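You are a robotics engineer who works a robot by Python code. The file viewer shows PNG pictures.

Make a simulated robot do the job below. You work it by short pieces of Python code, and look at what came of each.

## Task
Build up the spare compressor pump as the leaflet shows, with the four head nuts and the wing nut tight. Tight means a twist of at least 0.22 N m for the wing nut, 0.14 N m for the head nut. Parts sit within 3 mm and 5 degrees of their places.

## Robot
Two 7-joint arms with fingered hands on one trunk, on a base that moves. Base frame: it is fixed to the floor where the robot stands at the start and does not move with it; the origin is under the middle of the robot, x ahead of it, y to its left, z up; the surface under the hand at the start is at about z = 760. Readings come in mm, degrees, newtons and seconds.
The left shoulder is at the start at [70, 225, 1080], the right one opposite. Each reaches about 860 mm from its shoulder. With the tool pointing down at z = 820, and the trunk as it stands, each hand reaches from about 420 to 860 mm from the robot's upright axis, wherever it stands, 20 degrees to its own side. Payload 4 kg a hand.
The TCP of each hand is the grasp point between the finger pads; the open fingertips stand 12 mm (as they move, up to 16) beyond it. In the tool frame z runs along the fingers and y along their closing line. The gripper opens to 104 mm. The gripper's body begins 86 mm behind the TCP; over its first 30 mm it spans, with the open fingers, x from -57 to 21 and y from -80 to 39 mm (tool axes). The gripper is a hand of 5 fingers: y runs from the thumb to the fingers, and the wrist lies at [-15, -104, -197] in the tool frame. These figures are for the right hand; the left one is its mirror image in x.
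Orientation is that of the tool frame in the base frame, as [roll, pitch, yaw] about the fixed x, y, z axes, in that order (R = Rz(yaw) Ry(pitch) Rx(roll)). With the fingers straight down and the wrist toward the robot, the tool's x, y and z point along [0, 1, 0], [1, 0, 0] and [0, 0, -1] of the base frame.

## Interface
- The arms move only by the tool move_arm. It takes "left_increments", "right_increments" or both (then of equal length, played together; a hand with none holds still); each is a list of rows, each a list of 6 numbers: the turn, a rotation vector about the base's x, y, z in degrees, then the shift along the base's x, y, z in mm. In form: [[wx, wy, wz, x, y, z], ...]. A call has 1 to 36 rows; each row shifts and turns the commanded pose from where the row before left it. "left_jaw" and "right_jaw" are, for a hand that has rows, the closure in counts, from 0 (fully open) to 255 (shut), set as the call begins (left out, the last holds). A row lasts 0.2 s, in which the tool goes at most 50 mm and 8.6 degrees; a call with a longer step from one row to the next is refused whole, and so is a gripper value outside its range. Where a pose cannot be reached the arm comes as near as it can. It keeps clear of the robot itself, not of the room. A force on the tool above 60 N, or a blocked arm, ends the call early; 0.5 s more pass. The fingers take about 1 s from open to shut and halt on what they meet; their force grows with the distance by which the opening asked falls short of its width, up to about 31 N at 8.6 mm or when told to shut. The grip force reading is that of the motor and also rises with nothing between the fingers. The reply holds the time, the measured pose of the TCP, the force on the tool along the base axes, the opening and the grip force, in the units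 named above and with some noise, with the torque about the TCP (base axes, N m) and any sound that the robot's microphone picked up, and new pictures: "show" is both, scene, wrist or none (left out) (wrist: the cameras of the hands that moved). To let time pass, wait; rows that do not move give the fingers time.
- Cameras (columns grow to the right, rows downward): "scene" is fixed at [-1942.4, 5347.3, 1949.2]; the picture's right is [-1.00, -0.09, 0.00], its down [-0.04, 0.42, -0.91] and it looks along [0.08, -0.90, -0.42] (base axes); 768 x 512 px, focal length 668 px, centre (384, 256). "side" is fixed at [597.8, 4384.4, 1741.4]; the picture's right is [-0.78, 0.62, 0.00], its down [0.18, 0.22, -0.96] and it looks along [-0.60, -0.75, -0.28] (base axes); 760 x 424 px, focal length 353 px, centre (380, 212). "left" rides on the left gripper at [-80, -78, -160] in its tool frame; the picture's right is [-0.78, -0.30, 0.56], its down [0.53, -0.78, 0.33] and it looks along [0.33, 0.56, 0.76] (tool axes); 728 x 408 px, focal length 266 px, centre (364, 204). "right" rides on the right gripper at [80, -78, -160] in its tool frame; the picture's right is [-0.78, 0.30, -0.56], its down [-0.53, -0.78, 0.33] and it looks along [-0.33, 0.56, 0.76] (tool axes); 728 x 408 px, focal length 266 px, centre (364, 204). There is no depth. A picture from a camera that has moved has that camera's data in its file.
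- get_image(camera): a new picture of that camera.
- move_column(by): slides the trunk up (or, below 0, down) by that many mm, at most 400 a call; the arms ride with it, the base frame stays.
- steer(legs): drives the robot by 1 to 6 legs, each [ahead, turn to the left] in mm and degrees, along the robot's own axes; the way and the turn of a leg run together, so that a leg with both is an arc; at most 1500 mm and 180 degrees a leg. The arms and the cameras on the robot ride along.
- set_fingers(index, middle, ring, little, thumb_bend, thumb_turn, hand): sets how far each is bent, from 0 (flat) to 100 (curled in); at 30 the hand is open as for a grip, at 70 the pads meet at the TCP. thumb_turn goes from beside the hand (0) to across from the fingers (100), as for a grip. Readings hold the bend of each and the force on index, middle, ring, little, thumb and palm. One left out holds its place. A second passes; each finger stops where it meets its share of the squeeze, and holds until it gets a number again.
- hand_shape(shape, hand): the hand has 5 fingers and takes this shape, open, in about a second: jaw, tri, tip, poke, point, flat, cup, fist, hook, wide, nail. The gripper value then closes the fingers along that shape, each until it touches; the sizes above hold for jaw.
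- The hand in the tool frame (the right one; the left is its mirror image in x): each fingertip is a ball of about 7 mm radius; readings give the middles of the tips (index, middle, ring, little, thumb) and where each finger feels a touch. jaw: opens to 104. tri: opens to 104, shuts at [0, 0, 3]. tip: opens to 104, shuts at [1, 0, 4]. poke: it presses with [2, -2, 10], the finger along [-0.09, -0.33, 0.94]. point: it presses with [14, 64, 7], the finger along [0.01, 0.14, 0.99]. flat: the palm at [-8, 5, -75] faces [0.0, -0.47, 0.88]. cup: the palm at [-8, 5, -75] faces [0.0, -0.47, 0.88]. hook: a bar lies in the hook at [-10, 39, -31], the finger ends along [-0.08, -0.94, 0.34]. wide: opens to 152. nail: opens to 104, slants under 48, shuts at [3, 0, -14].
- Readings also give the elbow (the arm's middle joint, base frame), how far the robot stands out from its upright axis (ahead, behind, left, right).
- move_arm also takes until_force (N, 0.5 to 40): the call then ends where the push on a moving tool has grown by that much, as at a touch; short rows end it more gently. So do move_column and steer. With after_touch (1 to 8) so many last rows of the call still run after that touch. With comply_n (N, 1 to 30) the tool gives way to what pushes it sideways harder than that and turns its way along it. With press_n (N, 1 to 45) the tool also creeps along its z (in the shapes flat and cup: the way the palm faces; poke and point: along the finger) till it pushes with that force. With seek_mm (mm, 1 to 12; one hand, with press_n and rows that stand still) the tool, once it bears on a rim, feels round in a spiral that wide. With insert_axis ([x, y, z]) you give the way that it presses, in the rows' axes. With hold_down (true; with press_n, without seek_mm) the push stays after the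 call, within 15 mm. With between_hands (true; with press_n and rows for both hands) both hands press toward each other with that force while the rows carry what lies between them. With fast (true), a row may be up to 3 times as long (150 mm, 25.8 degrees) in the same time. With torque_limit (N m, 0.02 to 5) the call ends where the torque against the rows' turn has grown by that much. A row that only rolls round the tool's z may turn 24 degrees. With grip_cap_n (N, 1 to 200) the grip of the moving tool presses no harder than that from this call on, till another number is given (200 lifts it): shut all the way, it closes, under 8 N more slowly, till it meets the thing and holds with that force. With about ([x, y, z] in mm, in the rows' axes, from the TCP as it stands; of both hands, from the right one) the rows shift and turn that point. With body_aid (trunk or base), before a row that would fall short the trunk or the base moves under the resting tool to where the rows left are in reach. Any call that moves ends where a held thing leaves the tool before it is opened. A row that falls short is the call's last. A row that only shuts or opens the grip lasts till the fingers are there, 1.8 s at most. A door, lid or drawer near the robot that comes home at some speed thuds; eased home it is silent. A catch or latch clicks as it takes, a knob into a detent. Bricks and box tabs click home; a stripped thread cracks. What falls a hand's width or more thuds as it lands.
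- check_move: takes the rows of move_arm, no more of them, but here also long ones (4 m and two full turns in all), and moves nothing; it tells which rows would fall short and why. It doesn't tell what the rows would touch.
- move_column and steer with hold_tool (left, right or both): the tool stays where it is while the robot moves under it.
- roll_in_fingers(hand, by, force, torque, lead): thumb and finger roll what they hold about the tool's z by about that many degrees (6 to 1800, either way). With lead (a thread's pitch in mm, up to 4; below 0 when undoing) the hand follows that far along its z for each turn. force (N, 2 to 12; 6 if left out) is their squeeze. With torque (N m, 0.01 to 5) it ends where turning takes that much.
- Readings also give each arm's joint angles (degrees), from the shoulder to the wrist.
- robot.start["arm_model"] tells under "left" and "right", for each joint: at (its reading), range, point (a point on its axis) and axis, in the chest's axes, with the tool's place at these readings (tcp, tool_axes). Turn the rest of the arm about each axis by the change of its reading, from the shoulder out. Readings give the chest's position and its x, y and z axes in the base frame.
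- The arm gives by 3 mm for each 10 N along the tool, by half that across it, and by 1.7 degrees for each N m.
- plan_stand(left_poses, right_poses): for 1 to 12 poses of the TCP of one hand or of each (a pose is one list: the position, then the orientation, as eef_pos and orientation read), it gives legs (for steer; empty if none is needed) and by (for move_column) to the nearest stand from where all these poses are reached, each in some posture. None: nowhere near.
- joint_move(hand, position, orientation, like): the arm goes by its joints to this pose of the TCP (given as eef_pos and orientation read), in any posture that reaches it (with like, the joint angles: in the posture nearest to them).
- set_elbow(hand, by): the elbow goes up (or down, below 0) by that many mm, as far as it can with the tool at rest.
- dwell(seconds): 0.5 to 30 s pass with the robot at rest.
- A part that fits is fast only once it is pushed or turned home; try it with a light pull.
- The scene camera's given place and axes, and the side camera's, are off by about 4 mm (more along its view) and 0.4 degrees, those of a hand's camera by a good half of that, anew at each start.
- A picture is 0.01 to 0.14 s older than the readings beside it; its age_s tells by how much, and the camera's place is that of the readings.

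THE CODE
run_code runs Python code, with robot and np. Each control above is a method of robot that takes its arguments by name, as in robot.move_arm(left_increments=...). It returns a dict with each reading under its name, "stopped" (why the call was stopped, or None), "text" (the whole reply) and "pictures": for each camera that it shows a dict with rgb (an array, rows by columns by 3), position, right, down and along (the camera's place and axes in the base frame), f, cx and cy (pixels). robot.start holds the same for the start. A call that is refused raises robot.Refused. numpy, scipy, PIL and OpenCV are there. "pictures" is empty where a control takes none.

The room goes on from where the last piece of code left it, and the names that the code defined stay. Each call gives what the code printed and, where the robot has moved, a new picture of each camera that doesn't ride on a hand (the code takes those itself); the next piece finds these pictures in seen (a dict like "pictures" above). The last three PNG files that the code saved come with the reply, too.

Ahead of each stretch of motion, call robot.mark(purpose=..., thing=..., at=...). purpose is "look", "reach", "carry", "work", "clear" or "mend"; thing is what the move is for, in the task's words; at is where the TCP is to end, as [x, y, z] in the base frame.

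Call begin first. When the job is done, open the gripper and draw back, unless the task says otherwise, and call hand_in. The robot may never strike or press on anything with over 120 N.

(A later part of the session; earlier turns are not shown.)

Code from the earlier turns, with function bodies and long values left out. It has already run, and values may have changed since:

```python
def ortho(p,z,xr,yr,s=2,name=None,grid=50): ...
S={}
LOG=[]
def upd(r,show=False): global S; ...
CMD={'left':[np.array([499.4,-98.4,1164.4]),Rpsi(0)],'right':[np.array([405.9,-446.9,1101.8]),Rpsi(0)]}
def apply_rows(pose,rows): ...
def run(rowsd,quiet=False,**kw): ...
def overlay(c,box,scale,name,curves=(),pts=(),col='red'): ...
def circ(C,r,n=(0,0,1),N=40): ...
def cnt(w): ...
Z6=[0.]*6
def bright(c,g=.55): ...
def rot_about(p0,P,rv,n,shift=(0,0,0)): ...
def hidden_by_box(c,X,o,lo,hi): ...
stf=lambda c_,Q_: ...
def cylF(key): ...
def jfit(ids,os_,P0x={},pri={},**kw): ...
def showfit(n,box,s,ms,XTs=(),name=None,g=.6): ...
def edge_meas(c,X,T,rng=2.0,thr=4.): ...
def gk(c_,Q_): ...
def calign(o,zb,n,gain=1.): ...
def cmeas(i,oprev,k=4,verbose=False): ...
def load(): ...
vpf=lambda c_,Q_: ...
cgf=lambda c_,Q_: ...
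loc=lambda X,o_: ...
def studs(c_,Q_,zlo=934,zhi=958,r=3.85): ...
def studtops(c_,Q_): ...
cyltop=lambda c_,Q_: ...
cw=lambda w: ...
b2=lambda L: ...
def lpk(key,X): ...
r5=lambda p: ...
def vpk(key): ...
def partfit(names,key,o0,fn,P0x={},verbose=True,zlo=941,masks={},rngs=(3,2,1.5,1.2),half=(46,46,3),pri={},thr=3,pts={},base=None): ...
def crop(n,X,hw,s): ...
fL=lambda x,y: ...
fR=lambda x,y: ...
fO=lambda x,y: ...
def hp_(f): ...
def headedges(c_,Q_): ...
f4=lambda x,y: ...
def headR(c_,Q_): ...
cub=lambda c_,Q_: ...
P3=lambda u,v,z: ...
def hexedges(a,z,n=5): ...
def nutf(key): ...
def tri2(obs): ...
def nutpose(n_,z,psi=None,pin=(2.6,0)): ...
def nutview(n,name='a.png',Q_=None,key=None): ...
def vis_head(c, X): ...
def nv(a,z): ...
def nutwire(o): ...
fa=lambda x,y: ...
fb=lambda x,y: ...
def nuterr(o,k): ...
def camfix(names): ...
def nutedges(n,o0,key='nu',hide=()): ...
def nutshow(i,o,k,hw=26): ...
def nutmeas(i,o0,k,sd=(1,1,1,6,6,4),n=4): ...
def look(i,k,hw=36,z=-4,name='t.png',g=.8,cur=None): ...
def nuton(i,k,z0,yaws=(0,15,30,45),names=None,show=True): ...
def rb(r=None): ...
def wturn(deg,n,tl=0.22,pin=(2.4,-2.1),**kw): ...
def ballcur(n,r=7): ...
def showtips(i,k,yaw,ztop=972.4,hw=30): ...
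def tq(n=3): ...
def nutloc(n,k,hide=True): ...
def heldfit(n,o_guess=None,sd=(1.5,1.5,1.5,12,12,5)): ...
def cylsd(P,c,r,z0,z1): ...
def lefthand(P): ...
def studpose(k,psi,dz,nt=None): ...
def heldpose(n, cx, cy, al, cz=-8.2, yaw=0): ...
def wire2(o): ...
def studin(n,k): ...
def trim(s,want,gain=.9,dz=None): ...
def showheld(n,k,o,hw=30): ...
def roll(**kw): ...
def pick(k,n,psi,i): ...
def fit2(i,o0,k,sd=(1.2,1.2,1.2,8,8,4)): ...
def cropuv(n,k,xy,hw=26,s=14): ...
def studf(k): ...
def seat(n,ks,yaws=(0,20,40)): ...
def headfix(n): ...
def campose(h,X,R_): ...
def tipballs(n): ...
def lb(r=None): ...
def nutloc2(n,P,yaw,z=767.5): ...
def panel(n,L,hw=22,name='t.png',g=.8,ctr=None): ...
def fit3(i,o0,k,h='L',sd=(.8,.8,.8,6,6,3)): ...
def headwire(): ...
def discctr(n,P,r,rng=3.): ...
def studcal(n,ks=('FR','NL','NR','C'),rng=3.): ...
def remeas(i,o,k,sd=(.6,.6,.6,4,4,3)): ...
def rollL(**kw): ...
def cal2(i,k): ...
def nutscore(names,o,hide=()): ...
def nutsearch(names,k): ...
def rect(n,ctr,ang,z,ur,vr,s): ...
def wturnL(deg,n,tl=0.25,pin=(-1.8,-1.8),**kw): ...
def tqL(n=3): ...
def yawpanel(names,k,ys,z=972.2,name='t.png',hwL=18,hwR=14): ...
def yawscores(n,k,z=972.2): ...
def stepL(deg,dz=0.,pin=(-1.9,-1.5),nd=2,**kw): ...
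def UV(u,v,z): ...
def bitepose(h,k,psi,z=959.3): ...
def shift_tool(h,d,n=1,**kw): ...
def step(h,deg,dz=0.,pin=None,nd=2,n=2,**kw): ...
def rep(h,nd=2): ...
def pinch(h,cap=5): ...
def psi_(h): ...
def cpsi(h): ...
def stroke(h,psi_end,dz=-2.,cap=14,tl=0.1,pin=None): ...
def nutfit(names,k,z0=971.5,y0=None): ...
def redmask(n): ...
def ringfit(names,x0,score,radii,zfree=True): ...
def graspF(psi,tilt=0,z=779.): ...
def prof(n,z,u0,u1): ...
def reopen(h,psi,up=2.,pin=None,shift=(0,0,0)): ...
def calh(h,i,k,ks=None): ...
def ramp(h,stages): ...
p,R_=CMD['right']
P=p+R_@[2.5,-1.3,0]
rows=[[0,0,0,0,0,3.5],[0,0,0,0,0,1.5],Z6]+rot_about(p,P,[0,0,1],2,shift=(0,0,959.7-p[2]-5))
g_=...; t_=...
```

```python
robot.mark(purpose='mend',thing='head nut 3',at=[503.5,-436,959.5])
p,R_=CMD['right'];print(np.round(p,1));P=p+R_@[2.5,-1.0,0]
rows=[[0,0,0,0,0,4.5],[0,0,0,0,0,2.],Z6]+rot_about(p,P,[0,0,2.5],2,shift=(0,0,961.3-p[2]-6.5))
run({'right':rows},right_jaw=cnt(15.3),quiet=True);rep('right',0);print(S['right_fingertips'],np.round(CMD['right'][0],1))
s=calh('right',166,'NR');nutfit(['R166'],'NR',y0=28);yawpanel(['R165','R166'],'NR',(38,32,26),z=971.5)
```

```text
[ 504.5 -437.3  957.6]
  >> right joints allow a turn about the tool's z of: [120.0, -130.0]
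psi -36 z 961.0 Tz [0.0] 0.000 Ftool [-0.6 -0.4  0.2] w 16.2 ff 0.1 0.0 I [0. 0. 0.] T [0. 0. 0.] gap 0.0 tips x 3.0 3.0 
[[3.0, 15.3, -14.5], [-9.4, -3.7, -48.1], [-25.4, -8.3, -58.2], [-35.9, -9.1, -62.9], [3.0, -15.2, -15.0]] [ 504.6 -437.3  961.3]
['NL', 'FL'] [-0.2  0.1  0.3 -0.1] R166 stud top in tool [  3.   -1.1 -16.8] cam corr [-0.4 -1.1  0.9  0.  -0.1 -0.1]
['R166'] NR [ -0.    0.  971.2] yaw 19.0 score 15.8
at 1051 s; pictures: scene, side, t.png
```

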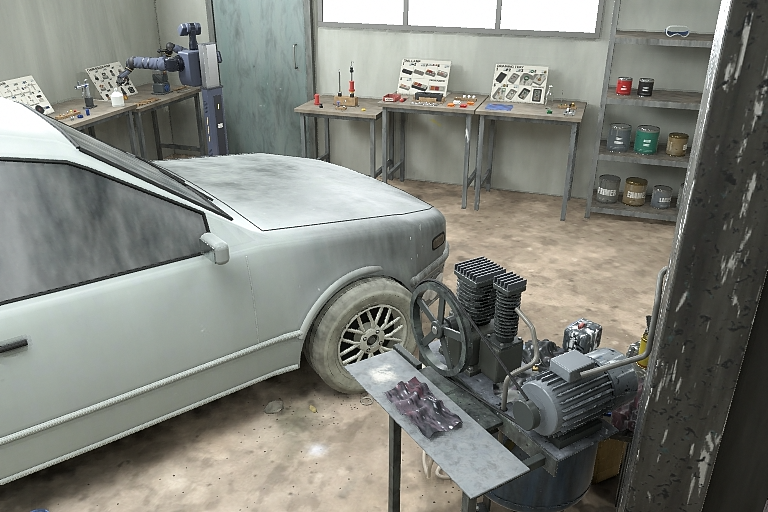

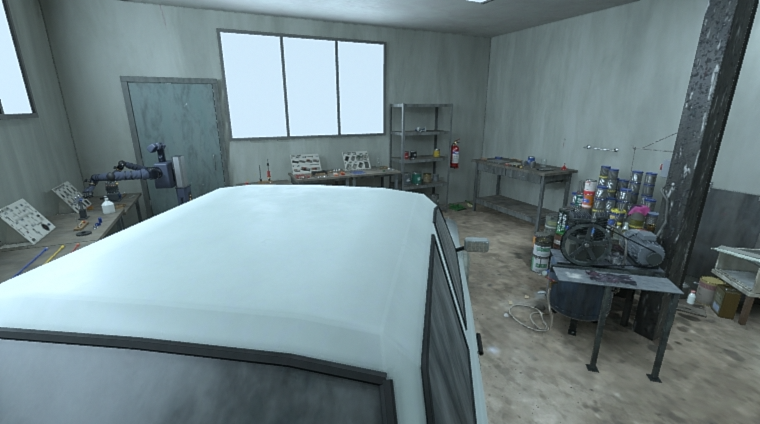

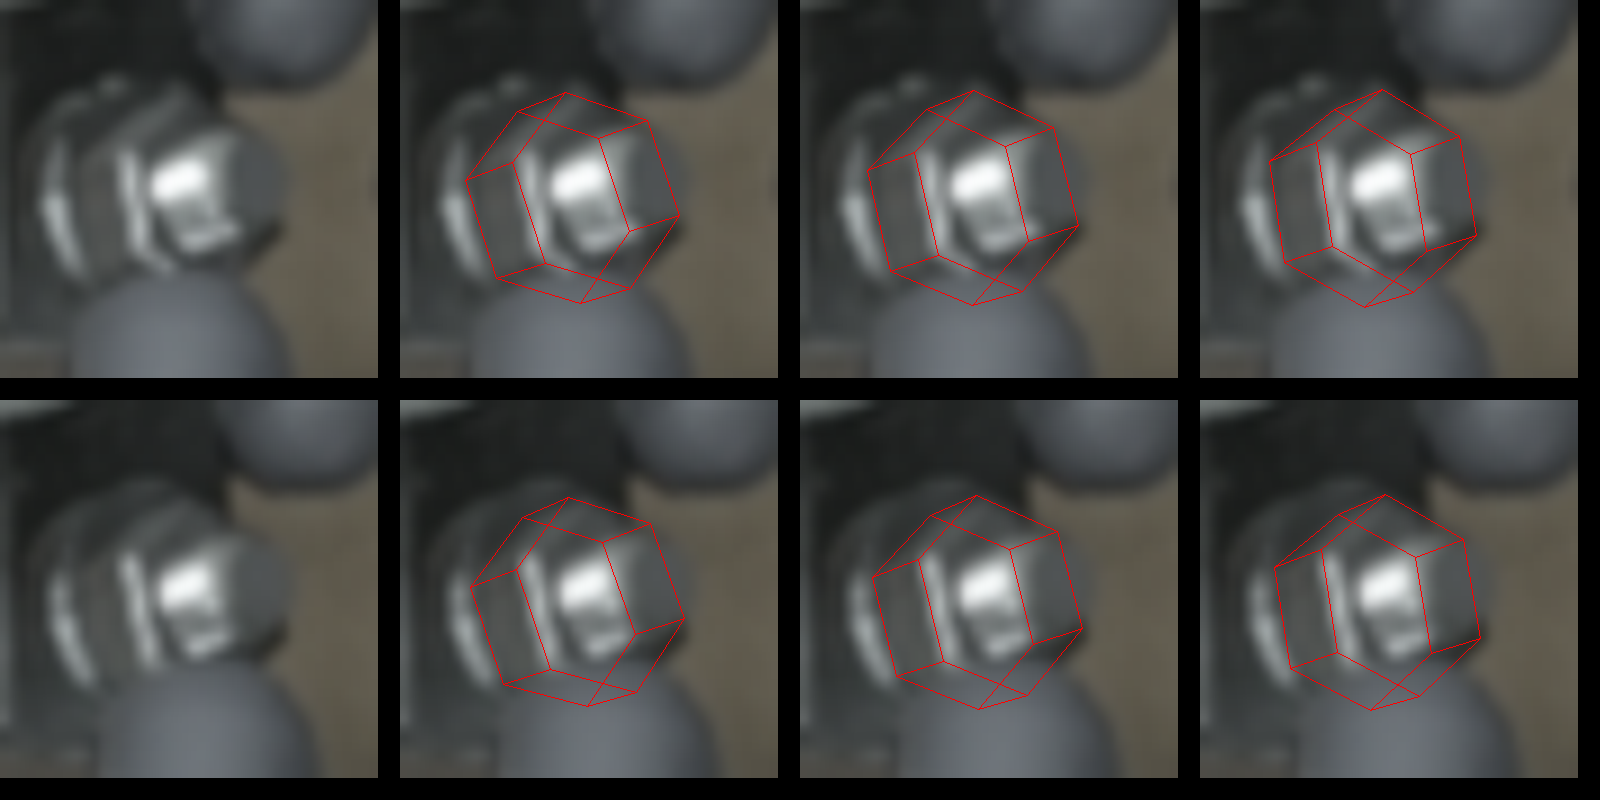

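```python
robot.mark(purpose='work',thing='head nut 3',at=[503.5,-436,959.5])
run({'right':[Z6,Z6]},right_jaw=cnt(11.8),quiet=True);rep('right',0)
for k in range(5):
    r=upd(robot.move_arm(right_increments=[[0,0,0,0,0,-.9],Z6,Z6]));CMD['right']=apply_rows(CMD['right'],[[0,0,0,0,0,-.9]]);rep('right',0);print('   ',S.get('right_touch'),np.round(CMD['right'][0][2],1))
    if S['right_mean force'][2]>1.6: break
s=calh('right',167,'NR')
```

```text
>> left_mean force: [-0.13, 0.18, -0.18] | right_mean force: [-0.41, 0.48, -0.01] | right joints allow a turn about the tool's z of: [120.0, -130.0]
psi -36 z 960.8 Tz [-0.01] -0.010 Ftool [ 0.1 -0.6  0. ] w 11.6 ff 0.0 0.0 I [0. 0. 0.] T [0. 0. 0.] gap 0.0 tips x 3.5 3.9 
psi -36 z 959.9 Tz [0.01] 0.010 Ftool [ 0.  -0.4 -0. ] w 12.0 ff 0.1 0.3 I [0. 0. 0.] T [0. 0. 0.] gap 0.0 tips x 2.9 3.9 
    None 960.4
psi -36 z 958.1 Tz [0.0] 0.000 Ftool [-0.  -0.1 -0.3] w 12.0 ff 0.0 0.2 I [0. 0. 0.] T [0. 0. 0.] gap 0.0 tips x 2.9 3.9 
    None 959.5
psi -36 z 958.8 Tz [0.01] 0.010 Ftool [-0.1 -0.2 -0.7] w 12.0 ff 0.1 0.0 I [0. 0. 0.] T [0. 0. 0.] gap 0.0 tips x 3.5 3.9 
    None 958.6
psi -36 z 955.9 Tz [-0.01] -0.010 Ftool [-0.4 -0.2 -0.4] w 12.1 ff 0.1 0.0 I [0. 0. 0.] T [0. 0. 0.] gap 0.0 tips x 3.2 3.9 
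    None 957.7
psi -36 z 955.4 Tz [0.01] 0.010 Ftool [-0.6 -0.3 -0.5] w 12.1 ff 0.1 0.0 I [0. 0. 0.] T [0. 0. 0.] gap 0.0 tips x 3.2 3.1 
    None 956.8
['NL', 'FL'] [-0.2  0.1  0.3 -0.1] R167 stud top in tool [  3.3  -1.1 -21.9] cam corr [ 0.2 -1.3  1.5  0.  -0.1 -0.1]
at 1060 s; pictures: scene, side
```

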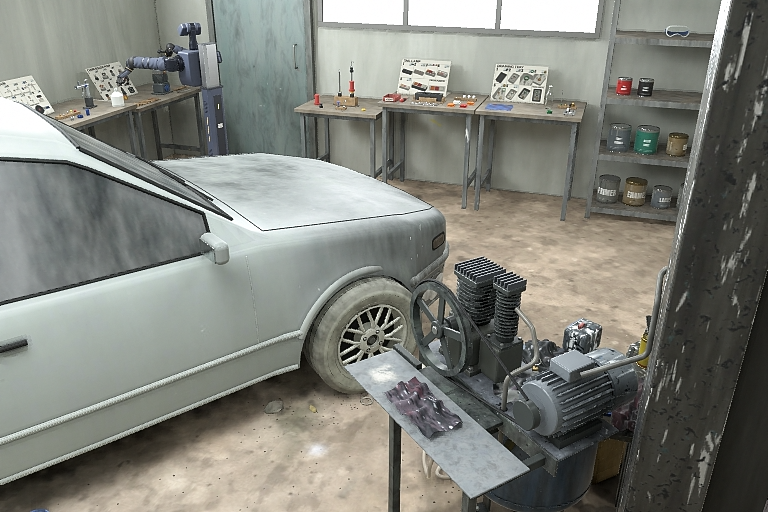

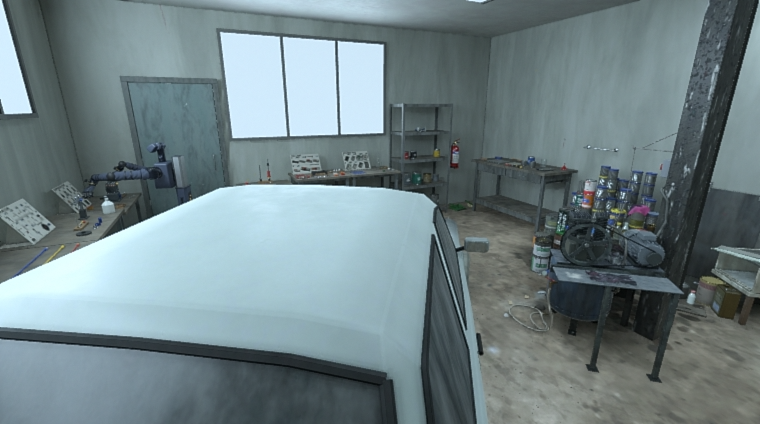

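```python
run({'right':[[0,0,0,0,0,2.],[0,0,0,0,0,1.3],Z6]},quiet=True);rep('right',0)
run({'right':[Z6]*3},right_jaw=cnt(8.5),quiet=True);t_,g_=rep('right',0)
for k in range(3):
    run({'right':[[0,0,0,0,0,-.9],Z6,Z6]},quiet=True);t_,g_=rep('right',0)
    if S['right_mean force'][2]>3.5 or g_<12: break
s=calh('right',168,'NR')
```

```text
>> right joints allow a turn about the tool's z of: [110.0, -130.0]
psi -36 z 960.3 Tz [0.0] 0.000 Ftool [-0.1 -0.2 -0.7] w 12.0 ff 0.1 0.1 I [0. 0. 0.] T [0. 0. 0.] gap 0.0 tips x 3.2 3.1 
  >> left_mean force: [0.4, 0.02, 0.02] | right_mean force: [-0.61, 0.38, 0.99] | right_touch: [[1.3, 6.2, -9.2], -, -, -, [1.1, -7.3, -9.6]] | right joints allow a turn about the tool's z of: [110.0, -130.0]
psi -36 z 960.1 Tz [-0.03] -0.030 Ftool [-0.1 -0.7 -1. ] w 10.1 ff 3.0 4.5 I [ 1.3  6.2 -9.2] T [ 1.1 -7.3 -9.6] gap 13.5 tips x 3.0 2.2 
  >> left_mean force: [0.18, 0.08, 0.15] | right_mean force: [-0.38, 1.61, 3.52] | right_touch: [[0.8, 6.2, -9.1], -, -, -, [2.1, -6.7, -10.3]] | right joints allow a turn about the tool's z of: [110.0, -130.0]
psi -36 z 959.9 Tz [0.0] 0.000 Ftool [ 1.1 -1.2 -3.5] w 10.1 ff 3.3 5.4 I [ 0.8  6.2 -9.1] T [  2.1  -6.7 -10.3] gap 13.0 tips x 3.0 2.2 
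['NL', 'FL'] [-0.   0.1  0.1 -0.1] R168 stud top in tool [  3.3  -0.8 -17.5] cam corr [-1.  -1.9  1.   0.  -0.  -0. ]
at 1066 s; pictures: scene, side
```

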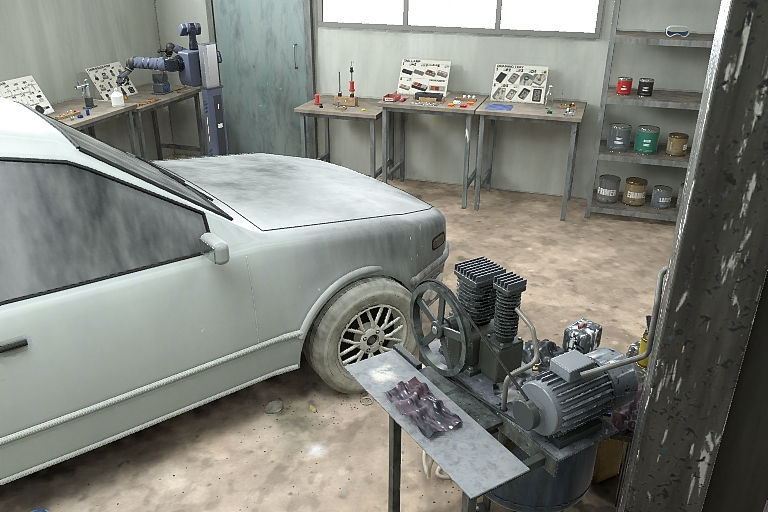

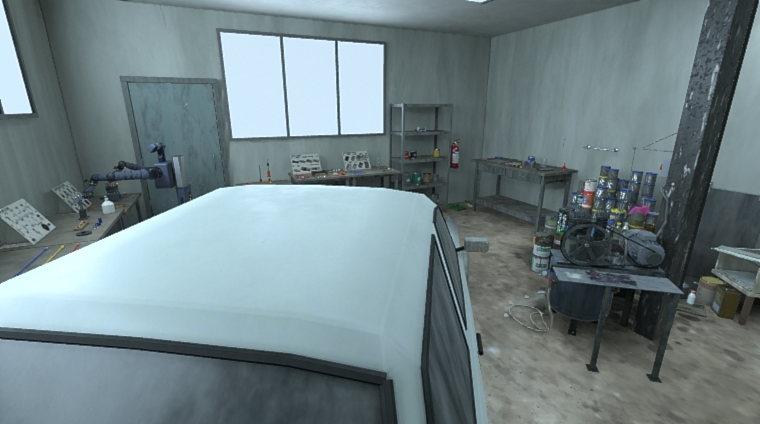

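```python
run({'right':[[0,0,0,0,0,-.9],Z6]},quiet=True);t_,g_=rep('right',0)
for w_,dz in((4.8,-.4),(0.8,-.4)):
    run({'right':[[0,0,0,0,0,dz],Z6,Z6]},right_jaw=cnt(w_),quiet=True);t_,g_=rep('right',0)
    if g_<12 or abs(S['right_finger forces'][0]-S['right_finger forces'][4])>8: g_=0;break
while g_>12 and t_<0.18 and cpsi('right')>-80:
    t0=t_;t_,g_=step('right',3.5 if t_<.09 else 2.,nd=1 if t_<.09 else 3,n=2,pin=(2.6,-0.8))
    if t_<t0-.045: break
```

```text
>> right_touch: [[0.9, 5.9, -9.2], -, -, -, [1.2, -6.8, -10.7]] | right joints allow a turn about the tool's z of: [110.0, -130.0]
psi -36 z 959.9 Tz [-0.01] -0.010 Ftool [ 0.7 -1.2 -3.2] w 10.1 ff 3.1 5.5 I [ 0.9  5.9 -9.2] T [  1.2  -6.8 -10.7] gap 12.7 tips x 3.0 2.2 
  >> left_mean force: [-0.02, -0.4, -0.27] | right_mean force: [-2.71, 0.49, 3.46] | right_touch: [[1.5, 7.3, -8.9], -, -, -, [1.9, -7.1, -8.7]] | right joints allow a turn about the tool's z of: [110.0, -130.0]
psi -36 z 959.8 Tz [-0.03] -0.030 Ftool [-1.2 -2.5 -3.5] w 10.2 ff 2.9 5.7 I [ 1.5  7.3 -8.9] T [ 1.9 -7.1 -8.7] gap 14.4 tips x 3.0 1.5 
  >> left_mean force: [0.0, -0.52, -0.22] | right_mean force: [-2.21, 1.32, 4.21] | right_touch: [[1.3, 5.3, -9.1], -, -, -, [3.0, -6.5, -11.6]] | right joints allow a turn about the tool's z of: [110.0, -130.0]
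psi -36 z 959.7 Tz [0.01] 0.010 Ftool [-0.2 -2.5 -4.2] w 10.5 ff 3.0 7.4 I [ 1.3  5.3 -9.1] T [  3.   -6.5 -11.6] gap 11.9 tips x 4.3 2.1
at 1068 s; pictures: scene, side
```

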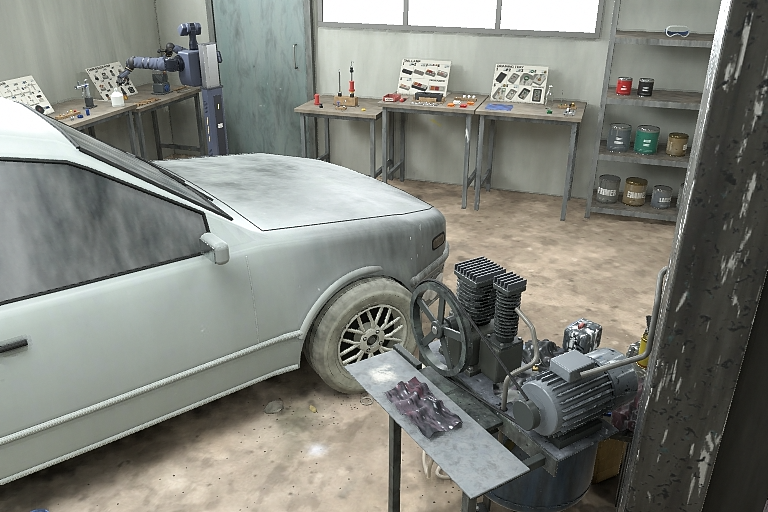

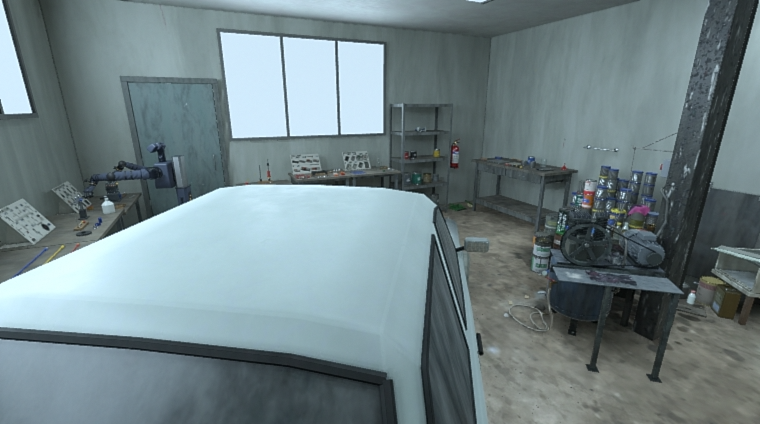

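```python
for l in LOG[-6:]: print(l['time'],l['right_grip_width'],l['right_grip_force'],l['right_finger forces'],l['right_bend'],l['right_fingertips'][0],l['right_fingertips'][4])
for i in range(2): upd(robot.dwell(seconds=0.5));rb()
print(S['text'])
```

```text
1063.8 12.0 0.2 [0.1, 0.0, 0.0, 0.0, 0.1, 0.0] [73.0, 93.0, 95.0, 96.0, 50.0, 100.0] [3.2, 13.9, -12.2] [3.1, -14.8, -15.0]
1064.9 10.1 5.4 [3.0, 0.0, 0.1, 0.0, 4.5, 0.0] [74.0, 96.0, 98.0, 99.0, 50.0, 100.0] [3.0, 12.0, -14.3] [2.2, -11.4, -14.8]
1065.9 10.1 5.2 [3.3, 0.0, 0.1, 0.1, 5.4, 0.1] [74.0, 99.0, 100.0, 100.0, 50.0, 100.0] [3.0, 12.0, -14.3] [2.2, -11.4, -14.8]
1066.4 10.1 5.1 [3.1, 0.0, 0.0, 0.0, 5.5, 0.0] [74.0, 100.0, 100.0, 100.0, 50.0, 100.0] [3.0, 12.0, -14.3] [2.2, -11.4, -14.8]
1067.3 10.2 5.2 [2.9, 0.0, 0.0, 0.0, 5.7, 0.1] [74.0, 96.0, 98.0, 99.0, 50.0, 100.0] [3.0, 12.0, -14.3] [1.5, -12.3, -16.2]
1068.1 10.5 4.6 [3.0, 0.1, 0.0, 0.1, 7.4, 0.0] [74.0, 95.0, 97.0, 98.0, 50.0, 100.0] [4.3, 11.5, -14.1] [2.1, -12.7, -16.0]
t 1068.6 pos [503.8, -438.5, 959.6] yaw [179.8, 0.0, 53.8] F [-2.5, 0.5, 4.9] T [0.0, 0.01, 0.01] w 10.5 gf 5.3 [3.2, 0.0, 0.0, 0.0, 7.6, 0.1] 
   tips [4.3, 11.5, -14.1] [3.0, -12.9, -15.4] touch [[0.5, 6.3, -9.2], None, None, None, [3.4, -6.5, -11.1]] None
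t 1069.1 pos [503.8, -438.5, 959.6] yaw [179.8, 0.0, 53.8] F [-3.0, 0.7, 4.6] T [0.02, 0.02, -0.01] w 10.5 gf 5.6 [3.1, 0.0, 0.0, 0.1, 7.5, 0.0] 
   tips [4.3, 11.5, -14.1] [3.0, -12.9, -15.4] touch [[1.4, 6.0, -9.4], None, None, None, [2.8, -6.8, -10.9]] None
time: 1069.1
left_eef_pos: [748.8, -123.5, 866.2]
left_orientation: [179.9, 0.1, 131.9]
left_contact_force: [0.1, 0.8, -0.7]
left_mean force: [0.09, 0.1, -0.49]
left_torque: [0.02, 0.02, -0.04]
left_grip_width: 18.0
left_grip_force: 0.0
left_shape: nail
left_bend: [72.0, 93.0, 95.0, 96.0, 50.0, 100.0]
left_finger forces: [0.0, 0.0, 0.0, 0.0, 0.0, 0.0]
left_fingertips: [[-3.2, 15.9, -13.5], [8.8, -2.4, -48.2], [25.4, -7.4, -55.1], [36.4, -7.8, -62.5], [-3.5, -16.7, -14.7]]
left_joint angles: [91.1, 23.2, -99.5, 61.3, -119.5, 95.6, -69.8]
left_elbow: [527.0, 96.0, 1101.2]
right_eef_pos: [503.8, -438.5, 959.6]
right_orientation: [179.8, 0.0, 53.8]
right_contact_force: [-3.0, 0.7, 4.6]
right_mean force: [-2.76, 0.5, 4.67]
right_torque: [0.02, 0.02, -0.01]
right_grip_width: 10.5
right_grip_force: 5.6
right_shape: nail
right_bend: [74.0, 95.0, 97.0, 98.0, 50.0, 100.0]
right_finger forces: [3.1, 0.0, 0.0, 0.1, 7.5, 0.0]
right_fingertips: [[4.3, 11.5, -14.1], [-7.8, -4.4, -50.8], [-24.5, -7.5, -58.5], [-35.7, -7.4, -65.0], [3.0, -12.9, -15.4]]
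right_touch: [[1.4, 6.0, -9.4], -, -, -, [2.8, -6.8, -10.9]]
right_joint angles: [75.4, 29.6, -59.0, 94.8, 44.7, -95.5, 56.5]
right_elbow: [151.9, -510.2, 1031.4]
trunk travel left (down, up): [-594.0, 346.0]
robot x, y, heading: [26.8, -2.4, -30.0]
stands out: [717.0, 270.0, 410.0, 452.0]
chest position: [28.0, -7.2, 1098.2]
chest axes: [[0.8665, -0.4992, 0.0009], [0.4992, 0.8665, 0.0], [-0.0007, 0.0004, 1.0]]
at 1069 s; pictures: scene, side
```

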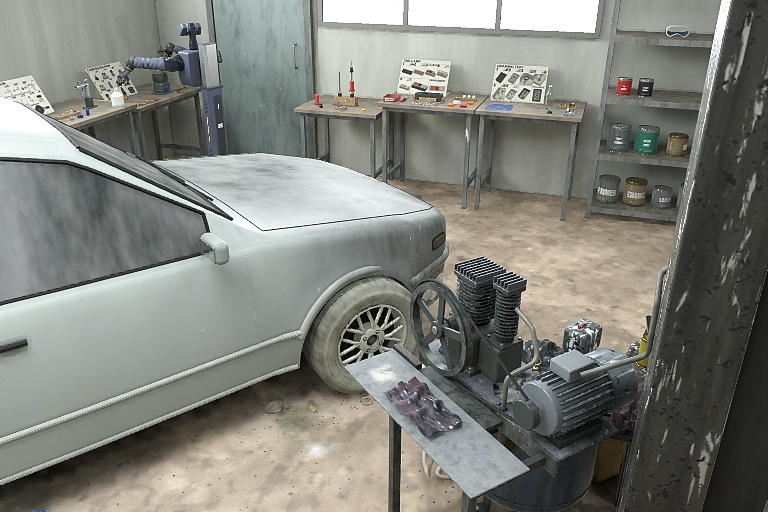

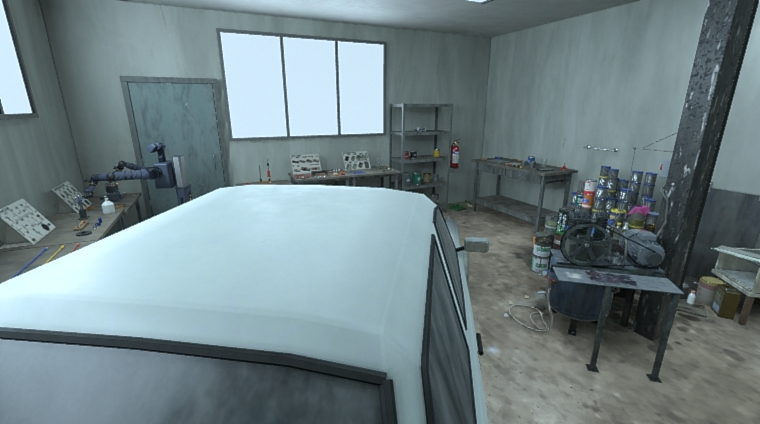

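```python
import inspect
for l in LOG[-45:]:
    t=l.get('right_touch')
    g=np.linalg.norm((np.array(t[0])-np.array(t[4]))[:2]) if t and t[0] and t[4] and not isinstance(t[0],str) and not isinstance(t[4],str) else -1
    print(l['time'],l['right_eef_pos'],'%.1f'%(l['right_orientation'][2]-90),l['right_contact_force'],l['right_torque'][2],'w',l['right_grip_width'],'gf',l['right_grip_force'],l['right_finger forces'][0],l['right_finger forces'][4],'gap %.1f'%g,l['right_fingertips'][0],l['right_fingertips'][4],l['stopped'])
print(CMD['right'][0],cpsi('right'))
```

```text
1024.4 [505.4, -436.4, 960.1] -31.1 [-0.8, 0.4, -0.7] -0.01 w 17.9 gf 0.0 0.0 0.0 gap -1.0 [3.5, 15.6, -14.2] [1.7, -17.7, -15.5] None
1025.6 [504.4, -437.7, 958.9] -28.0 [0.7, 0.2, 0.4] -0.01 w 14.1 gf 0.1 0.1 0.0 gap -1.0 [2.3, 14.8, -13.7] [2.0, -14.2, -15.7] None
1027.5 [504.5, -437.2, 959.9] -28.0 [0.1, 0.1, 2.4] 0.01 w 8.1 gf 7.4 6.8 6.4 gap 12.3 [3.2, 10.9, -12.6] [1.9, -12.4, -15.2] None
1028.0 [504.5, -437.2, 959.9] -28.0 [0.4, 0.3, 1.6] -0.01 w 8.1 gf 7.4 7.0 6.5 gap 13.4 [3.2, 10.9, -12.6] [1.9, -12.4, -15.2] None
1028.8 [504.9, -436.6, 961.6] -28.1 [0.3, -0.2, 5.2] -0.01 w 7.0 gf 13.2 15.0 2.0 gap 13.1 [3.8, 8.9, -14.1] [2.1, -12.1, -14.9] None
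1029.3 [504.8, -436.5, 961.7] -28.1 [0.1, 1.2, 4.5] -0.05 w 6.1 gf 20.4 19.8 4.8 gap 12.8 [3.8, 8.9, -14.1] [2.1, -12.1, -14.9] None
1029.8 [504.7, -436.6, 961.7] -28.1 [1.8, 0.1, 6.7] -0.06 w 5.6 gf 30.4 29.9 10.8 gap 11.3 [3.8, 8.9, -14.1] [2.1, -12.1, -14.9] None
1031.3 [505.0, -437.7, 959.2] -28.0 [0.1, 0.7, 1.0] 0.0 w 15.8 gf 0.0 0.0 0.1 gap -1.0 [3.1, 15.2, -14.0] [1.1, -16.3, -14.8] None
1032.7 [504.0, -436.7, 960.4] -28.0 [0.3, 0.6, 2.6] -0.01 w 9.5 gf 7.4 8.1 8.1 gap 13.0 [3.3, 11.5, -14.6] [1.9, -12.7, -14.5] None
1033.5 [504.0, -436.6, 960.5] -28.0 [-0.2, -0.9, 2.5] 0.0 w 8.5 gf 16.4 13.8 13.7 gap 12.8 [3.3, 11.5, -14.6] [2.0, -12.2, -15.5] None
1034.6 [503.7, -436.8, 960.9] -28.0 [-1.1, -0.6, 4.3] 0.05 w 8.1 gf 29.5 23.9 25.4 gap 13.1 [3.5, 11.0, -13.1] [3.2, -11.9, -14.9] None
1035.4 [503.7, -436.3, 960.9] -32.5 [0.4, 0.1, 4.6] 0.11 w 8.0 gf 30.6 27.2 28.6 gap 12.8 [4.1, 11.1, -14.0] [1.7, -11.4, -14.9] None
1035.9 [503.7, -436.3, 960.9] -32.5 [0.7, 0.0, 4.5] 0.13 w 8.0 gf 30.8 27.4 28.4 gap 13.5 [4.1, 11.1, -14.0] [1.7, -11.4, -14.9] None
1036.5 [504.2, -436.3, 960.3] -36.2 [0.7, -0.9, 6.3] 0.16 w 8.1 gf 30.8 28.8 29.0 gap 13.4 [3.1, 12.0, -13.7] [1.7, -11.4, -14.9] None
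1037.0 [504.2, -436.3, 960.3] -36.2 [0.5, -0.8, 6.4] 0.12 w 8.1 gf 31.4 28.6 29.2 gap 13.4 [3.1, 12.0, -13.7] [1.7, -11.4, -14.9] None
1037.5 [504.2, -436.3, 960.3] -36.2 [0.7, 0.0, 5.1] 0.15 w 8.1 gf 31.2 28.6 29.0 gap 13.3 [3.1, 12.0, -13.7] [1.7, -11.4, -14.9] None
1038.0 [504.2, -436.3, 960.3] -36.2 [0.1, -0.4, 5.5] 0.19 w 8.1 gf 31.2 28.6 29.2 gap 14.0 [3.1, 12.0, -13.7] [1.7, -11.4, -14.9] None
1038.9 [503.8, -438.0, 961.2] -40.0 [-0.6, -0.3, 8.5] 0.03 w 7.6 gf 30.9 26.8 27.9 gap 8.1 [4.4, 7.6, -14.5] [2.0, -9.6, -17.2] None
1039.4 [501.2, -436.3, 961.1] -40.1 [-1.3, -0.6, 9.8] 0.02 w 4.7 gf 31.6 23.4 24.8 gap 7.8 [4.4, 7.6, -14.5] [2.1, -9.5, -16.2] None
1039.9 [501.2, -436.3, 961.1] -40.1 [-1.4, -0.3, 9.0] 0.03 w 4.6 gf 30.4 23.4 24.8 gap 6.9 [4.4, 7.6, -14.5] [2.1, -9.5, -16.2] None
1040.4 [501.2, -436.3, 961.1] -40.1 [-1.1, 0.8, 9.1] 0.05 w 4.6 gf 30.6 23.4 24.7 gap 8.3 [4.4, 7.6, -14.5] [1.8, -8.0, -16.1] None
1041.8 [504.3, -437.1, 959.1] -33.0 [-0.1, -0.2, -0.4] -0.03 w 15.5 gf 0.1 0.0 0.1 gap -1.0 [2.8, 15.4, -14.2] [2.9, -16.2, -14.9] None
1042.6 [503.9, -437.3, 958.1] -36.2 [-0.1, 0.4, -0.1] 0.01 w 15.5 gf 0.1 0.1 0.0 gap -1.0 [2.8, 15.4, -14.2] [2.9, -16.2, -14.9] None
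1044.1 [505.3, -436.5, 961.7] -36.1 [0.7, 0.1, 5.7] 0.01 w 7.3 gf 1.4 6.8 0.1 gap -1.0 [4.4, 7.9, -14.6] [1.7, -12.9, -15.1] None
1045.5 [502.8, -437.3, 959.4] -35.1 [0.0, 0.2, -0.3] 0.01 w 16.3 gf 0.0 0.0 0.1 gap -1.0 [3.0, 15.0, -14.5] [2.1, -16.7, -14.9] None
1047.0 [503.3, -436.8, 961.6] -35.1 [0.0, 0.2, 2.8] 0.01 w 9.5 gf 9.0 9.9 11.7 gap 14.5 [4.1, 11.8, -14.2] [2.2, -11.9, -15.0] None
1047.8 [503.5, -436.7, 961.4] -35.1 [-0.2, -0.8, 4.6] 0.02 w 9.5 gf 19.1 16.6 17.7 gap 13.8 [3.2, 12.1, -14.4] [1.5, -11.3, -15.9] None
1048.6 [503.3, -437.0, 961.6] -35.1 [-3.2, -1.3, 6.7] 0.05 w 9.1 gf 30.8 25.6 13.0 gap 13.6 [5.3, 12.3, -13.4] [3.3, -11.7, -15.1] None
1049.4 [503.1, -436.9, 962.2] -38.4 [-4.1, 1.4, 8.6] 0.01 w 4.3 gf 31.1 22.4 24.7 gap 7.0 [3.8, 8.1, -15.5] [4.1, -9.3, -16.0] None
1049.9 [503.2, -436.9, 962.3] -38.5 [-3.5, 1.9, 7.5] 0.02 w 3.8 gf 31.0 22.4 24.8 gap 7.4 [3.8, 8.1, -15.5] [4.1, -9.3, -16.0] None
1051.4 [504.4, -437.0, 961.0] -36.2 [-0.7, -0.2, -0.2] 0.0 w 16.2 gf 0.0 0.1 0.0 gap -1.0 [3.0, 15.3, -14.5] [3.0, -15.2, -15.0] None
1052.4 [504.6, -436.9, 960.8] -36.2 [0.0, -0.1, 0.8] -0.01 w 11.6 gf 0.1 0.0 0.0 gap -1.0 [3.5, 12.7, -12.7] [3.9, -14.3, -16.0] None
1053.1 [504.9, -437.2, 959.9] -36.2 [0.3, 0.3, 0.0] 0.01 w 12.0 gf 0.1 0.1 0.3 gap -1.0 [2.9, 13.5, -13.0] [3.9, -14.3, -16.0] None
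1054.0 [503.0, -437.0, 958.1] -36.2 [0.3, 0.5, -0.3] 0.0 w 12.0 gf 0.1 0.0 0.2 gap -1.0 [2.9, 13.5, -13.0] [3.9, -14.3, -16.0] None
1054.7 [504.0, -437.2, 958.8] -36.2 [0.3, 1.2, 0.4] 0.01 w 12.0 gf 0.0 0.1 0.0 gap -1.0 [3.5, 13.3, -12.9] [3.9, -14.3, -16.0] None
1055.6 [503.7, -436.5, 955.9] -36.2 [-0.3, 0.3, 0.5] -0.01 w 12.1 gf 0.0 0.1 0.0 gap -1.0 [3.2, 13.9, -12.2] [3.9, -14.3, -16.0] None
1056.6 [503.6, -437.0, 955.4] -36.2 [-1.2, 0.0, 0.4] 0.01 w 12.1 gf 0.0 0.1 0.0 gap -1.0 [3.2, 13.9, -12.2] [3.1, -14.8, -15.0] None
1063.8 [504.0, -437.4, 960.3] -36.2 [-0.2, 0.0, 0.7] 0.0 w 12.0 gf 0.2 0.1 0.1 gap -1.0 [3.2, 13.9, -12.2] [3.1, -14.8, -15.0] None
1064.9 [504.0, -436.8, 960.1] -36.2 [-0.8, 0.3, 1.2] -0.03 w 10.1 gf 5.4 3.0 4.5 gap 13.5 [3.0, 12.0, -14.3] [2.2, -11.4, -14.8] None
1065.9 [504.0, -436.9, 959.9] -36.2 [-0.8, 1.7, 3.6] 0.0 w 10.1 gf 5.2 3.3 5.4 gap 13.0 [3.0, 12.0, -14.3] [2.2, -11.4, -14.8] None
1066.4 [504.0, -436.9, 959.9] -36.2 [-0.6, 1.3, 3.2] -0.01 w 10.1 gf 5.1 3.1 5.5 gap 12.7 [3.0, 12.0, -14.3] [2.2, -11.4, -14.8] None
1067.3 [504.2, -436.7, 959.8] -36.2 [-3.1, 0.3, 3.5] -0.03 w 10.2 gf 5.2 2.9 5.7 gap 14.4 [3.0, 12.0, -14.3] [1.5, -12.3, -16.2] None
1068.1 [503.8, -438.4, 959.7] -36.2 [-2.8, 0.4, 5.0] 0.01 w 10.5 gf 4.6 3.0 7.4 gap 11.9 [4.3, 11.5, -14.1] [2.1, -12.7, -16.0] None
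1068.6 [503.8, -438.5, 959.6] -36.2 [-2.5, 0.5, 4.9] 0.01 w 10.5 gf 5.3 3.2 7.6 gap 13.1 [4.3, 11.5, -14.1] [3.0, -12.9, -15.4] None
1069.1 [503.8, -438.5, 959.6] -36.2 [-3.0, 0.7, 4.6] -0.01 w 10.5 gf 5.6 3.1 7.5 gap 12.9 [4.3, 11.5, -14.1] [3.0, -12.9, -15.4] None
[ 504.6 -437.3  957.5] -36.0
at 1069 s; pictures: none, as the robot has not moved
```

```python
robot.mark(purpose='work',thing='head nut',at=[504.5,-437.3,959.0])
h='right'
p,R_=CMD[h];P=p+R_@[2.5,-0.8,0]
rows=[[0,0,0,0,0,1.1],[0,0,0,0,0,1.1],Z6]+rot_about(p,P,[0,0,5],2)
r=upd(robot.move_arm(right_increments=rows,right_jaw=cnt(15.5),grip_cap_n=200));CMD[h]=apply_rows(CMD[h],rows)
print(CMD[h][0],cpsi(h));rep(h,0);print(S['right_eef_pos'],S['right_fingertips'][0],S['right_fingertips'][4])
print(S['text'][-400:])
```

```text
[ 504.8 -437.4  959.7] -30.999999999999993
psi -31 z 960.1 Tz [-0.04] -0.040 Ftool [ 0.2 -0.3 -0.5] w 15.5 ff 0.1 0.1 I [0. 0. 0.] T [0. 0. 0.] gap 0.0 tips x 2.5 2.0 
[504.3, -438.6, 960.1] [2.5, 14.9, -13.7] [2.0, -15.7, -16.1]
 [75.1, 30.6, -58.3, 95.0, 46.8, -93.1, 51.7]
right_elbow: [142.6, -514.0, 1032.0]
right joints allow a turn about the tool's z of: [120.0, -130.0]
trunk travel left (down, up): [-594.0, 346.0]
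robot x, y, heading: [26.8, -2.4, -30.0]
stands out: [718.0, 270.0, 410.0, 457.0]
chest position: [29.6, -6.6, 1098.3]
chest axes: [[0.8665, -0.4991, -0.0002], [0.4991, 0.8665, 0.0], [0.0002, -0.0001, 1.0]]
at 1071 s; pictures: scene, side
```

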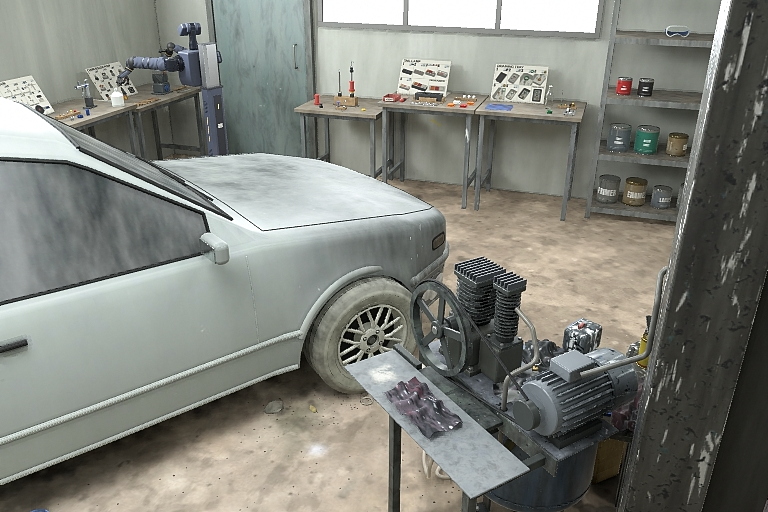

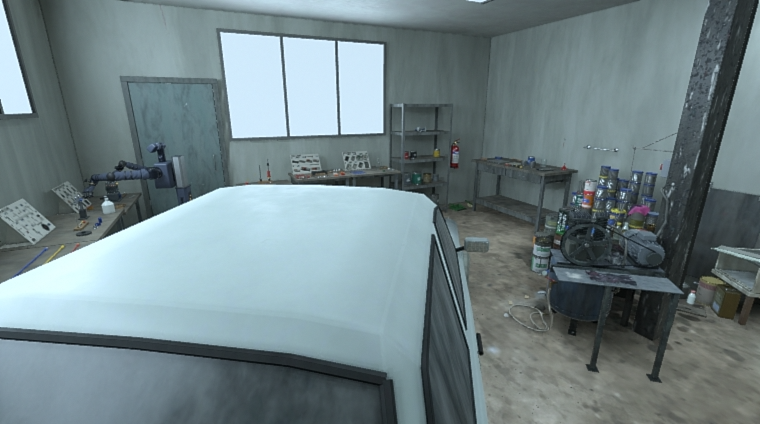

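```python
print(calh('right',169,'NR'))
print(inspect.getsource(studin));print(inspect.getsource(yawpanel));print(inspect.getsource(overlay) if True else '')
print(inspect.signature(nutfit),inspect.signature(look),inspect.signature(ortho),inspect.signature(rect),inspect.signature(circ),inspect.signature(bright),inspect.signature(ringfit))
```

```text
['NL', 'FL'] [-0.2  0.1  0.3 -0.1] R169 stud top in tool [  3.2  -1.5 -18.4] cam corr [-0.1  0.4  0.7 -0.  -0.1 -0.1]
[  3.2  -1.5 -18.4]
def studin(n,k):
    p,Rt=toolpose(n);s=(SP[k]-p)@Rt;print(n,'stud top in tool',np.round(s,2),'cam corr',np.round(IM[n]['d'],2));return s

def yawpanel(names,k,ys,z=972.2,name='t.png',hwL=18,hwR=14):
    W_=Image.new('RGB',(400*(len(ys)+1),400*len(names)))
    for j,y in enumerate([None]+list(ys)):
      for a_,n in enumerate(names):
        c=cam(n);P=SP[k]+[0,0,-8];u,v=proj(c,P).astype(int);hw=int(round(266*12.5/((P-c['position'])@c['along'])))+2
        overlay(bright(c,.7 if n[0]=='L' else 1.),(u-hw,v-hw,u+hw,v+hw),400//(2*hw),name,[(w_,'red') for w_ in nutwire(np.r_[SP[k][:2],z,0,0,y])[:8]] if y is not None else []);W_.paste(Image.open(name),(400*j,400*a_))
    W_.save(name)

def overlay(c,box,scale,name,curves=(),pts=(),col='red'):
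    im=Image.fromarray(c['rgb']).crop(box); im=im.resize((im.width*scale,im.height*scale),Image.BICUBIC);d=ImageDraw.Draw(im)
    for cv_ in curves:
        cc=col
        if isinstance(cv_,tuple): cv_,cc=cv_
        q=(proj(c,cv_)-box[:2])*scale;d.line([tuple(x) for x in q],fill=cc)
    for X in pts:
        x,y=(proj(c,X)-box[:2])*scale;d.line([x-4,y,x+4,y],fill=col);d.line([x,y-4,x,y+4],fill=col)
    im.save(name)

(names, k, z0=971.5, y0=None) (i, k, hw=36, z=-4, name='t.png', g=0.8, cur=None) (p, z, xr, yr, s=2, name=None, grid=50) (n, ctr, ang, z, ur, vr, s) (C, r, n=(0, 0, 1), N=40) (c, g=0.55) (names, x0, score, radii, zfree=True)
at 1071 s; pictures: none, as the robot has not moved
```

```python
h='right'
shift_tool(h,[0.6,-0.6,0.8],1,right_jaw=cnt(7.8));run({h:[Z6]*2},quiet=True) if False else None
upd(robot.dwell(seconds=0.5))
T,g=rep(h,0);print(S['right_grip_force'],S['right_eef_pos'])
if g>11.5 or g==0:
    run({h:[[0,0,0,0,0,-0.8],Z6]},quiet=True,right_jaw=cnt(4.4));T,g=rep(h,0);print(S['right_grip_force'],S['right_eef_pos'])
if g>11.5:
    run({h:[[0,0,0,0,0,-0.8],Z6]},quiet=True,right_jaw=cnt(1.0));T,g=rep(h,1);print(S['right_grip_force'],S['right_eef_pos'])
```

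```text
>> right_touch: [[1.7, 5.9, -8.9], -, -, -, [2.0, -7.0, -12.0]] | right joints allow a turn about the tool's z of: [120.0, -130.0]
psi -31 z 959.8 Tz [0.04] 0.040 Ftool [-0.7  0.8 -2.6] w 9.3 ff 7.9 7.7 I [ 0.3  5.6 -8.8] T [  1.9  -7.4 -10.4] gap 13.1 tips x 3.6 3.9 
7.6 [503.9, -436.6, 959.8]
  >> right_touch: [[0.2, 5.9, -8.3], -, -, -, [0.7, -6.9, -9.6]] | right joints allow a turn about the tool's z of: [120.0, -130.0]
psi -31 z 959.8 Tz [-0.01] -0.010 Ftool [-0.4 -0.  -2.9] w 9.2 ff 13.3 13.5 I [ 0.2  5.9 -8.3] T [ 0.7 -6.9 -9.6] gap 12.8 tips x 3.6 2.2 
17.2 [503.9, -436.6, 959.8]
  >> right_touch: [[-0.3, 6.1, -7.7], -, -, -, [1.0, -6.5, -9.7]] | right joints allow a turn about the tool's z of: [120.0, -130.0]
psi -31 z 960.0 Tz [0.02, -0.02] 0.000 Ftool [-1.6  0.4 -4.8] w 8.7 ff 22.8 23.0 I [-0.2  5.9 -7.5] T [ 0.9 -7.  -9.8] gap 13.1 tips x 4.2 3.9 
29.2 [503.6, -437.0, 960.0]
at 1074 s; pictures: scene, side
```

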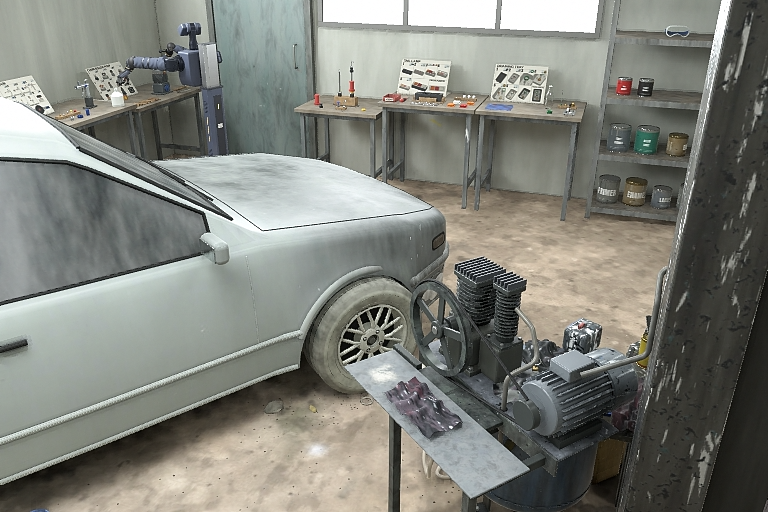

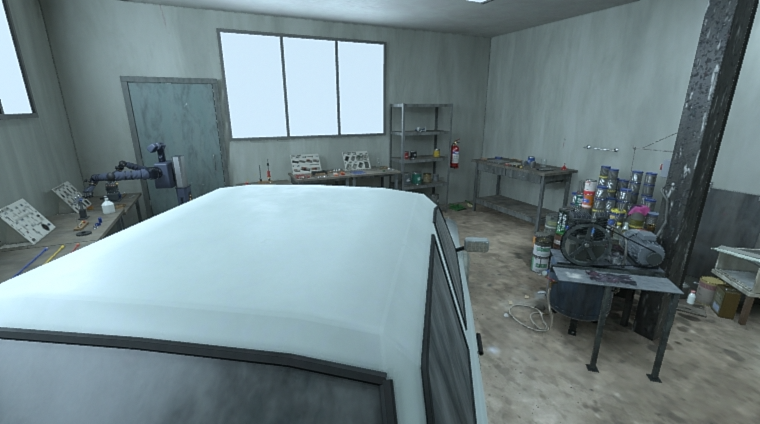

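```python
T,g=step('right',5.,pin=(2.5,-0.8),nd=1)
if g>11.5 and T<0.17: T,g=step('right',3.,dz=-0.3,pin=(2.5,-0.8),nd=2)
print(S['right_eef_pos'],CMD['right'][0])
```

```text
psi -36 z 962.4 Tz [0.0, -0.01] -0.005 Ftool [ 0.2  2.4 -8.4] w 4.1 ff 25.1 23.8 I [ 1.6  3.9 -9.2] T [ 1.8 -3.9 -9.2] gap 7.8 tips x 3.2 2.1 
[504.5, -435.4, 962.4] [ 504.4 -436.5  957.3]
at 1076 s; pictures: scene, side
```

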